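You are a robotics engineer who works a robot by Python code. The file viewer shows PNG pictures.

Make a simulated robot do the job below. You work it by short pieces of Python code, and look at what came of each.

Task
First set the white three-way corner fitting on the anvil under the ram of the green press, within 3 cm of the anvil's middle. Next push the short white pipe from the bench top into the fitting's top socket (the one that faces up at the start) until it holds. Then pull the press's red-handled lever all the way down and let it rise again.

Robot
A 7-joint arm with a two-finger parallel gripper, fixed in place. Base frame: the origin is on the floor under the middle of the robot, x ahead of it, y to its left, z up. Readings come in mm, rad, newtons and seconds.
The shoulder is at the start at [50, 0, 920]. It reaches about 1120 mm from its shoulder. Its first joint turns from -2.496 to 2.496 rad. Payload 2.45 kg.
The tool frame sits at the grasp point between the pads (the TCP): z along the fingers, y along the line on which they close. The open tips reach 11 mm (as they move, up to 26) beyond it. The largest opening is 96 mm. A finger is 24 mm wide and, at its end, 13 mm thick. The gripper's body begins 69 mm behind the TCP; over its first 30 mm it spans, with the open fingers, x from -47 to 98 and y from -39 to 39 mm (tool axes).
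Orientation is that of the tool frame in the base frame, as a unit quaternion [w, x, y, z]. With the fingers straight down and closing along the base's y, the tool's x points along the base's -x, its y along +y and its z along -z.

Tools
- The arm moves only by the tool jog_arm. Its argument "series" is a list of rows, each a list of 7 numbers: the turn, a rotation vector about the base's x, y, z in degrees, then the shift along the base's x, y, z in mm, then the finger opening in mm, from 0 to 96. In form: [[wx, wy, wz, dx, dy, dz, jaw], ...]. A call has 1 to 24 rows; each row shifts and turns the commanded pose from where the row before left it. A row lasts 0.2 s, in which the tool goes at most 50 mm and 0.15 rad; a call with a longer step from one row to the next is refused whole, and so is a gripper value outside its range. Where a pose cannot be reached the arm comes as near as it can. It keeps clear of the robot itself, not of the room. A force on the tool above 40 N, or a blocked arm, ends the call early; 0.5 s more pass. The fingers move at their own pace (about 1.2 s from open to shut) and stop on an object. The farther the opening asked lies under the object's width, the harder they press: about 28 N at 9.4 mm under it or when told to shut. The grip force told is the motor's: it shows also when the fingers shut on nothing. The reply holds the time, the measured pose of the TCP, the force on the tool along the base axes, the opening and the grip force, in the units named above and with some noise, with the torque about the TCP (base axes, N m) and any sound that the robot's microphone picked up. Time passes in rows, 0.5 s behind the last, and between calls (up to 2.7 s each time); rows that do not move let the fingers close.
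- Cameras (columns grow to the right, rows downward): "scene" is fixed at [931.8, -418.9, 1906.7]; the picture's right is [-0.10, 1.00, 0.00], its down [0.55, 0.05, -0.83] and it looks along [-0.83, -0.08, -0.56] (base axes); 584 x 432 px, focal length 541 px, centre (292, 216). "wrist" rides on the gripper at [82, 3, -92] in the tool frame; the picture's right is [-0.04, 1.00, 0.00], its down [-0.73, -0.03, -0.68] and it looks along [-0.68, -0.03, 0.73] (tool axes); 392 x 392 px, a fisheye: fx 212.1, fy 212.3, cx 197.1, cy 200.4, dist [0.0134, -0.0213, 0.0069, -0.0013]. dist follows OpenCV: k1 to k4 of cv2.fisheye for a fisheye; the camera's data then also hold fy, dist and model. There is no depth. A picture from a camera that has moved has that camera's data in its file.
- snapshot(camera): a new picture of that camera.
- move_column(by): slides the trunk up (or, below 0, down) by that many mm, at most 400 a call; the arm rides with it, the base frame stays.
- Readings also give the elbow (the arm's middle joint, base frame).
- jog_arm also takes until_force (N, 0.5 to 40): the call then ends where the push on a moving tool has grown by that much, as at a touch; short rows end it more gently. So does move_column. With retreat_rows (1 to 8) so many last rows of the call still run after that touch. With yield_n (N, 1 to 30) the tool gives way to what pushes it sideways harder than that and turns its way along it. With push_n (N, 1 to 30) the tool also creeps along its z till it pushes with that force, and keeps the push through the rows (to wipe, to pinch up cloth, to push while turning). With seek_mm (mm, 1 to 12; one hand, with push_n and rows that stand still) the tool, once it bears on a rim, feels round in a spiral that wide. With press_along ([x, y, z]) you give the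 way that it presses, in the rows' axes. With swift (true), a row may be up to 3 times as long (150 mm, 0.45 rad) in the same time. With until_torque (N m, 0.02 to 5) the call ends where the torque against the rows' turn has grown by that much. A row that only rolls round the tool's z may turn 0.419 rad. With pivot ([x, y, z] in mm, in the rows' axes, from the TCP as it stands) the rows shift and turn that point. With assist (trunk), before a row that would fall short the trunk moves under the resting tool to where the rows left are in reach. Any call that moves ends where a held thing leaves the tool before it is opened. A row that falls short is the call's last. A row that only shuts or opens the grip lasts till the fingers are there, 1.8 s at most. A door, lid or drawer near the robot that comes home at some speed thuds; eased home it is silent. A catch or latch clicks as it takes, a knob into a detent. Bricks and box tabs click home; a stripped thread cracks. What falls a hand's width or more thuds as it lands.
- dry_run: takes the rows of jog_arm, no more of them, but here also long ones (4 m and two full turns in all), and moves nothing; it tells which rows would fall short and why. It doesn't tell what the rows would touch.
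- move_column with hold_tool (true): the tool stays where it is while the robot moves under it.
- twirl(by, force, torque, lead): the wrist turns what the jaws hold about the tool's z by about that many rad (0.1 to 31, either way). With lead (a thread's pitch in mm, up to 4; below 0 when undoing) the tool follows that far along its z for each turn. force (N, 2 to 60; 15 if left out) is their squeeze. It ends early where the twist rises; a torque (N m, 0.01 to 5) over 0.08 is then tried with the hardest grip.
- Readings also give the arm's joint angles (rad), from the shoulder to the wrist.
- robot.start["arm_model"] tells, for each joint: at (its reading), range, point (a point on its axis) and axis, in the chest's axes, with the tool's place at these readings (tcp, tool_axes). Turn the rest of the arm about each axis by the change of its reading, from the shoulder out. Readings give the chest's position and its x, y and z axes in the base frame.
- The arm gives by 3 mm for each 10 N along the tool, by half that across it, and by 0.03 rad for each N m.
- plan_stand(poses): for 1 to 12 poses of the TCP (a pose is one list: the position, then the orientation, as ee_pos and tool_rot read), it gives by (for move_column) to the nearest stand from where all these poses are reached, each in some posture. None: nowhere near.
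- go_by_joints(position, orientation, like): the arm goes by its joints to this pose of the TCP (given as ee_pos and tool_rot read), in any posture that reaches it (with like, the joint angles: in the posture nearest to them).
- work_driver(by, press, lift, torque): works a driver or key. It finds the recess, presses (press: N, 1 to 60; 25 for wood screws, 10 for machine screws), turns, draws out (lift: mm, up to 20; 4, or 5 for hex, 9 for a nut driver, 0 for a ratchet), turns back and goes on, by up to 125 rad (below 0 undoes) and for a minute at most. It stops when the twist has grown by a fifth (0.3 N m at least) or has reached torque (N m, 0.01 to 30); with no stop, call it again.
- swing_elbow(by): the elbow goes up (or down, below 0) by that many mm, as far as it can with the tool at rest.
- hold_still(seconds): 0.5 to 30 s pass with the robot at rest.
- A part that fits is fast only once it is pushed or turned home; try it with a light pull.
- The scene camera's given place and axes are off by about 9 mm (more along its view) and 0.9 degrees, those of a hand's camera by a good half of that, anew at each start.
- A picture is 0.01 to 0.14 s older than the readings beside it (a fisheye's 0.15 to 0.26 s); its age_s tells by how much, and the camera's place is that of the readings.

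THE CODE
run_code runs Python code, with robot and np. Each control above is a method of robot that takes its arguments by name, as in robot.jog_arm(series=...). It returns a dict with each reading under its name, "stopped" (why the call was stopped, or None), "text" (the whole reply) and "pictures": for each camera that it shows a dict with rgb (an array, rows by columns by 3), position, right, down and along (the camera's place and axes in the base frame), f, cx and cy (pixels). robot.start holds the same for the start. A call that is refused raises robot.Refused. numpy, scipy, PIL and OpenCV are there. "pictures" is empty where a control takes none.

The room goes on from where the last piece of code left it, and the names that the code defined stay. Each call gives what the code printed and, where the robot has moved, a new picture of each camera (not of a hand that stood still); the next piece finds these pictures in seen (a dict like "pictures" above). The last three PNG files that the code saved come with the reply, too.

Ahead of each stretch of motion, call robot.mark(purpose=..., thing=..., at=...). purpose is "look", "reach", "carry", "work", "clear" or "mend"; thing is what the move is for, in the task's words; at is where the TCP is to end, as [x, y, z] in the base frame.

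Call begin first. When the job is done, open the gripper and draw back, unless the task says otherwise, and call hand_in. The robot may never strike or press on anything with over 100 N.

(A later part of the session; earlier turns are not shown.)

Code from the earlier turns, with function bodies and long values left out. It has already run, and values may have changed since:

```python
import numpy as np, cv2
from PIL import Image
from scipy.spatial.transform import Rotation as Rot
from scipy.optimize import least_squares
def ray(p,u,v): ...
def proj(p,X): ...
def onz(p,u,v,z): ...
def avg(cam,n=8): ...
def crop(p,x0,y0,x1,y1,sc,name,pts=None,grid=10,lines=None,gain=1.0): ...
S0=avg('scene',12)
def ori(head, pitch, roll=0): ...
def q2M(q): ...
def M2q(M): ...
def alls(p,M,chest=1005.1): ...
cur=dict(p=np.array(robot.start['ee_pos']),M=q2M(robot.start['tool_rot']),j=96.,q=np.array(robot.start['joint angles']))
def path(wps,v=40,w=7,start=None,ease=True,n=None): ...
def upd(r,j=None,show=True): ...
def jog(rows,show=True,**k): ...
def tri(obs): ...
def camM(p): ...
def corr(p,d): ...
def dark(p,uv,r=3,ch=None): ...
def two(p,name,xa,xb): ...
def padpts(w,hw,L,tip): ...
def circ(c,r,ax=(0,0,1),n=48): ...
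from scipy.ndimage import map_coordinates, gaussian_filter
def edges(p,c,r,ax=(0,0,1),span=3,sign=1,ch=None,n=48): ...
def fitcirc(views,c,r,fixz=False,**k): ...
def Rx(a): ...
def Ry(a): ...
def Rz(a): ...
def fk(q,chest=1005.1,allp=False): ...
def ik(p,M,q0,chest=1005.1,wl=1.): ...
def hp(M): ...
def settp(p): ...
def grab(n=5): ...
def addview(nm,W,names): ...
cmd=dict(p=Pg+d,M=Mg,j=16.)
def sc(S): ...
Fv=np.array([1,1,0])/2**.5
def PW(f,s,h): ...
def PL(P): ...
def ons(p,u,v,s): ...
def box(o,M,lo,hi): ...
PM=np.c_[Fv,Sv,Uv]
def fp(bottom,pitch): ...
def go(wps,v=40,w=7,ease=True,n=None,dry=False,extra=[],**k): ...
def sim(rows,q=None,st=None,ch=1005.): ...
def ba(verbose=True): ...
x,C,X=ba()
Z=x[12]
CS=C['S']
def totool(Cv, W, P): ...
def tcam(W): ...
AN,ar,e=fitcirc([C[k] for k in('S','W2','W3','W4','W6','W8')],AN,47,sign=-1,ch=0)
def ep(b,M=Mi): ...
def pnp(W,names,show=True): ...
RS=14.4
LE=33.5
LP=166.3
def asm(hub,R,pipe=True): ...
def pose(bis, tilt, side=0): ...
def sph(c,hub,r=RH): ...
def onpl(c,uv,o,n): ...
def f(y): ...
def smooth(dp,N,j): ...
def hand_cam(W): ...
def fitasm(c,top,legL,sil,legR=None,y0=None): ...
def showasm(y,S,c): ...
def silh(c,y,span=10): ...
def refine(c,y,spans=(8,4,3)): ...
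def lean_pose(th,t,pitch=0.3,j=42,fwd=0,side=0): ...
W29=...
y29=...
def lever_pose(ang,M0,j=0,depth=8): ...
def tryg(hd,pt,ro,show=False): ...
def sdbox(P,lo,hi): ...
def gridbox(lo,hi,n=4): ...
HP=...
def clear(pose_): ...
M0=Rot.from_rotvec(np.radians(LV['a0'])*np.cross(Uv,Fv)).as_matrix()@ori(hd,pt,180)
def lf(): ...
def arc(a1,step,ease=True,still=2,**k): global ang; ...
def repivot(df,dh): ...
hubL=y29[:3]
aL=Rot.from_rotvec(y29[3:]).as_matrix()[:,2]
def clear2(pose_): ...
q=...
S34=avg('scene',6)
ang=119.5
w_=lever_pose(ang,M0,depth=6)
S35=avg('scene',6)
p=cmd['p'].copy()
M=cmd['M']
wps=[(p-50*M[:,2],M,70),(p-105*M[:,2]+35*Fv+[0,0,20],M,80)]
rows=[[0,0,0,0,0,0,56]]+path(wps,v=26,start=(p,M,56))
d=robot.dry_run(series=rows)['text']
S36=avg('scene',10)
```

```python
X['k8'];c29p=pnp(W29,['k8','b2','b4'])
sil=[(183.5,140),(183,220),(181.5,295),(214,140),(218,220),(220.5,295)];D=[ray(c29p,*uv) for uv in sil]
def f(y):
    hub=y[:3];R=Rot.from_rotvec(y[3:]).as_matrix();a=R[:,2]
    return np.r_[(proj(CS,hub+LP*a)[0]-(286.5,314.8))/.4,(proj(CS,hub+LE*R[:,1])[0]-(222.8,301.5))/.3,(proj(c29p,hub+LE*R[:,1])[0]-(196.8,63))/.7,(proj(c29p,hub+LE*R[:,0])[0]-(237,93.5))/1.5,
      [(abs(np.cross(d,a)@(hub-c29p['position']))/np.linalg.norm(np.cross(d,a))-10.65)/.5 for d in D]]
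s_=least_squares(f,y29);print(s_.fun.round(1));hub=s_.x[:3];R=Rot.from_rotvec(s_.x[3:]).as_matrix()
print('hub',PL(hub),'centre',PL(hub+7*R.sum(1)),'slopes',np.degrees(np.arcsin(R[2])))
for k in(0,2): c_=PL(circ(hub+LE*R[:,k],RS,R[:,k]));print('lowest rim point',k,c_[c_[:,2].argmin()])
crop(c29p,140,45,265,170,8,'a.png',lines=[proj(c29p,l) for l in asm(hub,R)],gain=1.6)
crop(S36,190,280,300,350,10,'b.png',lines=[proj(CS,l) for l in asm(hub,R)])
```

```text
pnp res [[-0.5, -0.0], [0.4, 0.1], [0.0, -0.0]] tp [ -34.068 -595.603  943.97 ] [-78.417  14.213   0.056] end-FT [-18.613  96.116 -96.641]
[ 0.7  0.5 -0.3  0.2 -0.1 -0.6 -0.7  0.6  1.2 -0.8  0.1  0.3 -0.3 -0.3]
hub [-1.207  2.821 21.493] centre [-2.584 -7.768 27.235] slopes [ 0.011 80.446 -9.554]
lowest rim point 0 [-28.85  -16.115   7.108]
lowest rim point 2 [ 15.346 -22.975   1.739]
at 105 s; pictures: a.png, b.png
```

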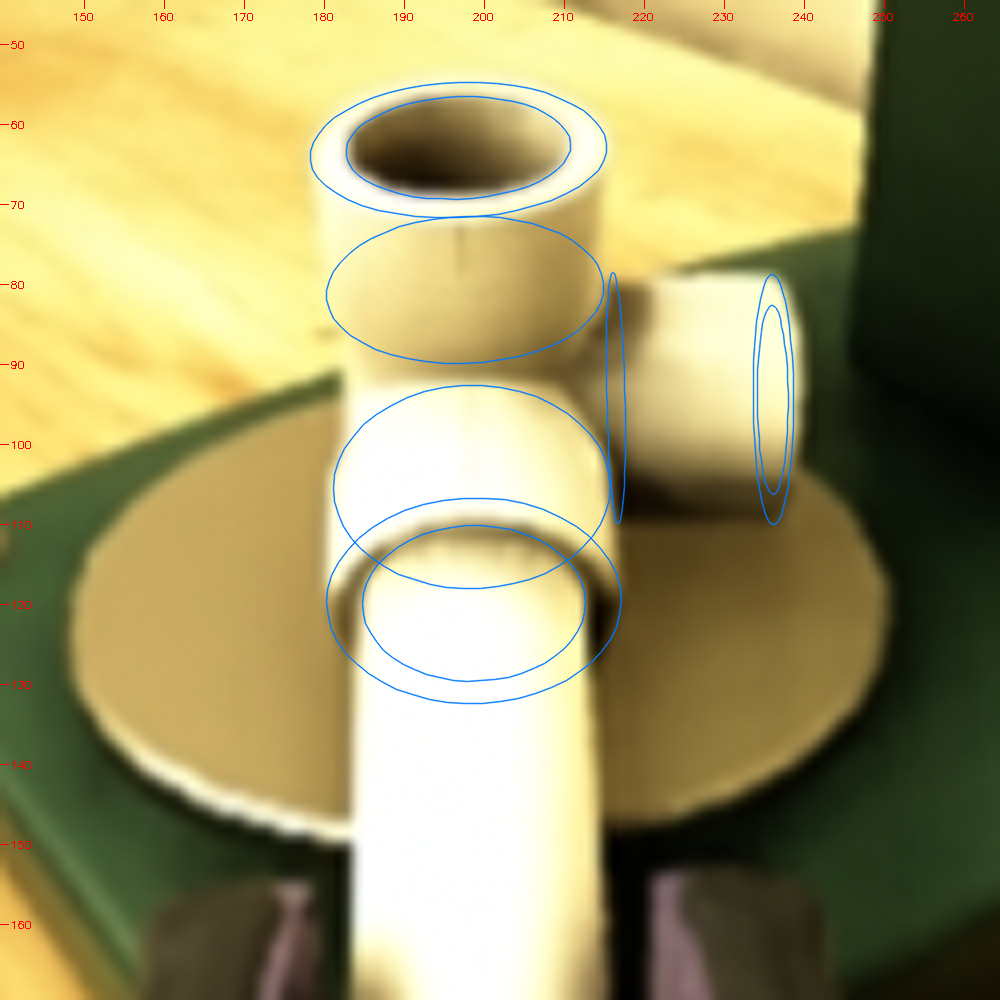

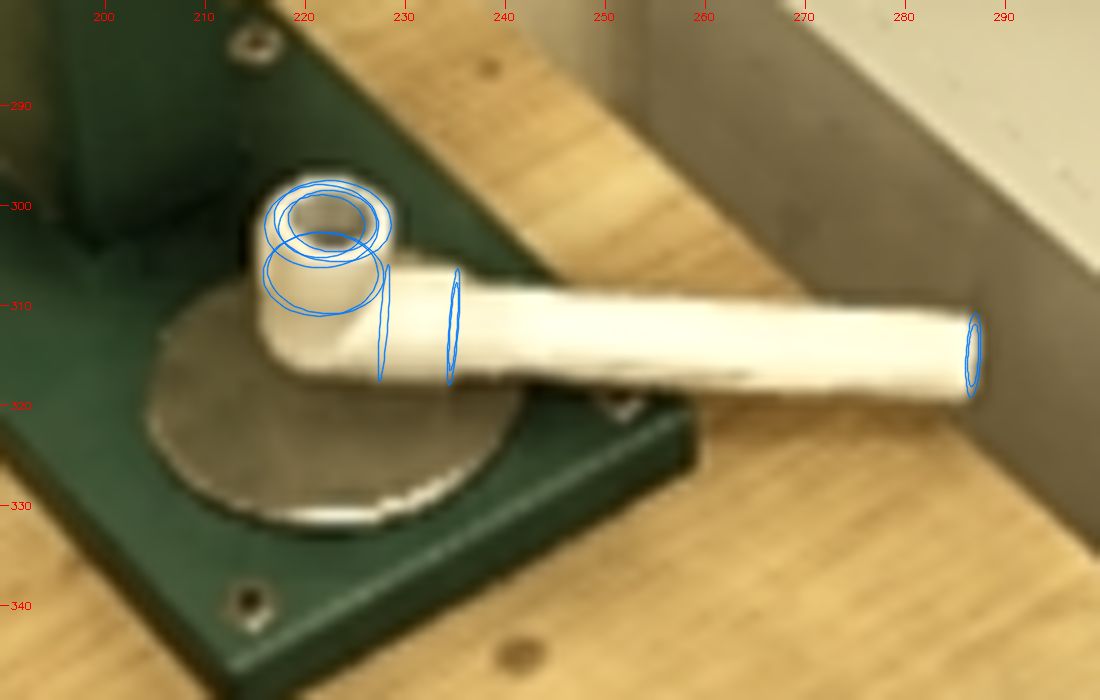

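```python
def edge_pts(c,P0,P1,span=3,n=30):
    g=c['rgb'].astype(float);out=[]
    for t in np.linspace(0,1,n):
        uv,uv2=proj(c,[P0+t*(P1-P0),P0+(t+.01)*(P1-P0)]);tg=uv2-uv;nm=np.array([tg[1],-tg[0]]);nm/=np.linalg.norm(nm)
        ss=np.linspace(-span,span,20*span+1);gr=0
        for ch in range(3): gr=gr+gaussian_filter(np.gradient(map_coordinates(g[...,ch],[uv[1]+ss*nm[1],uv[0]+ss*nm[0]],order=3)),4)**2
        out.append(uv+ss[gr.argmax()]*nm)
    return np.array(out)
bx=box(AN,PM,[-141,-70,Z-AN[2]],[60,70,-6])
dense=lambda L:[l[0]+np.outer(np.linspace(0,1,20),l[1]-l[0]) for l in L]
crop(C['W2'],170,25,350,150,6.5,'a.png',lines=[proj(C['W2'],l) for l in dense(bx)+[circ(AN,48),circ(AN-[0,0,6],48)]],gain=.8)
crop(C['W8'],105,110,290,275,6,'b.png',lines=[proj(C['W8'],l) for l in dense(bx)+[circ(AN,48)]],gain=.8)
crop(c29p,110,85,270,190,7,'c.png',lines=[proj(c29p,l) for l in dense(bx)],gain=.7)
print(Z,AN)
```

```text
896.5555826779547 [ -13.777 -695.38   927.895]
at 105 s; pictures: a.png, b.png, c.png
```

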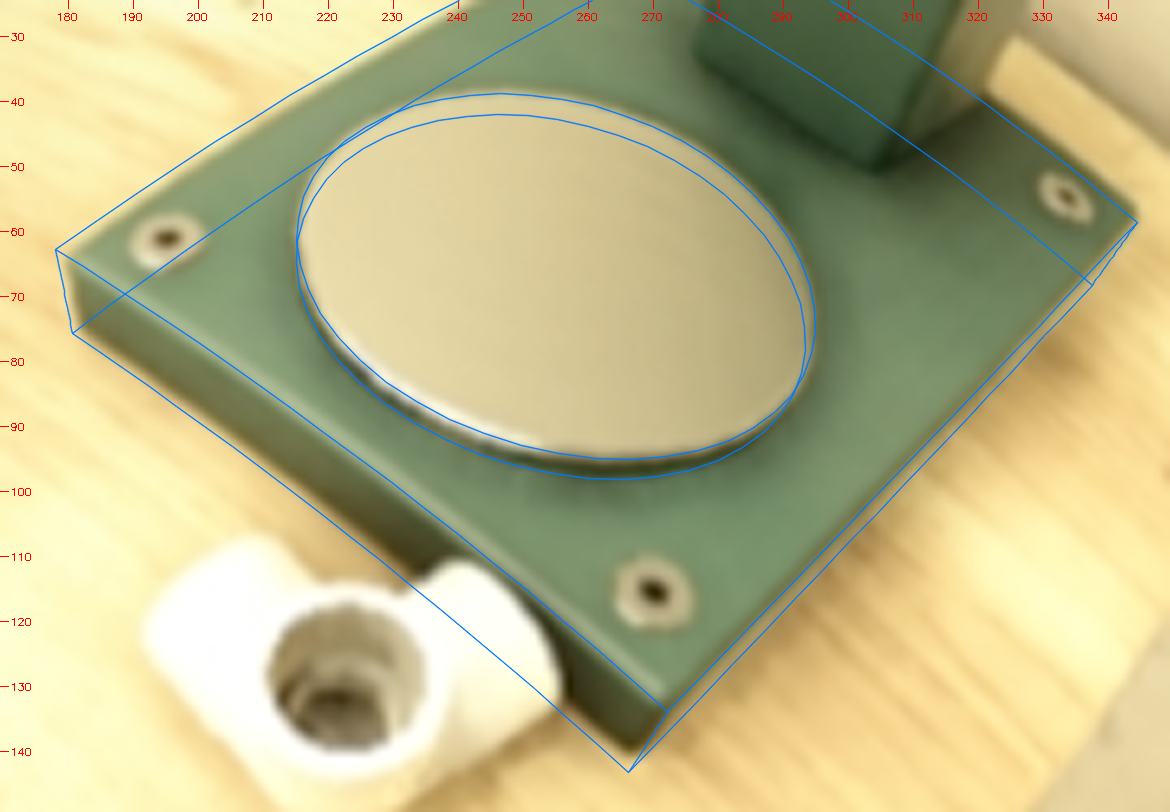

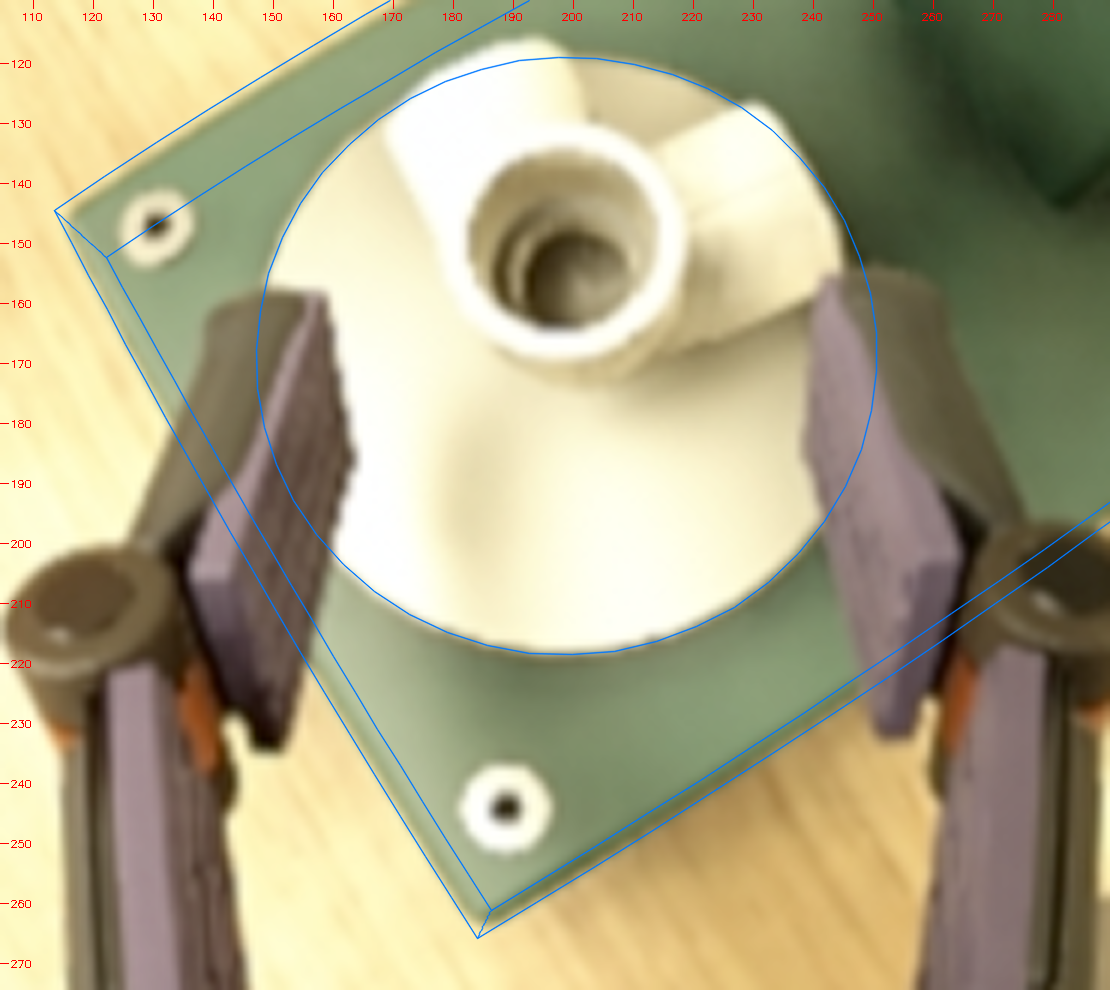

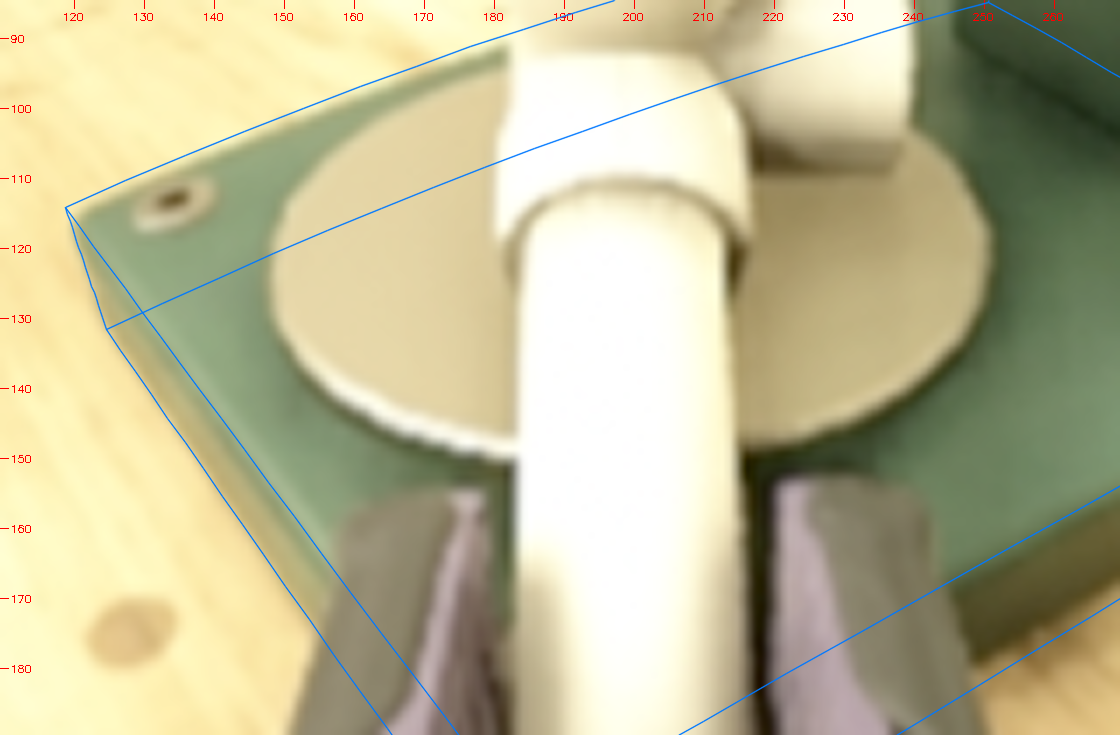

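Request:
hand_in()

```text
Handed in.
```

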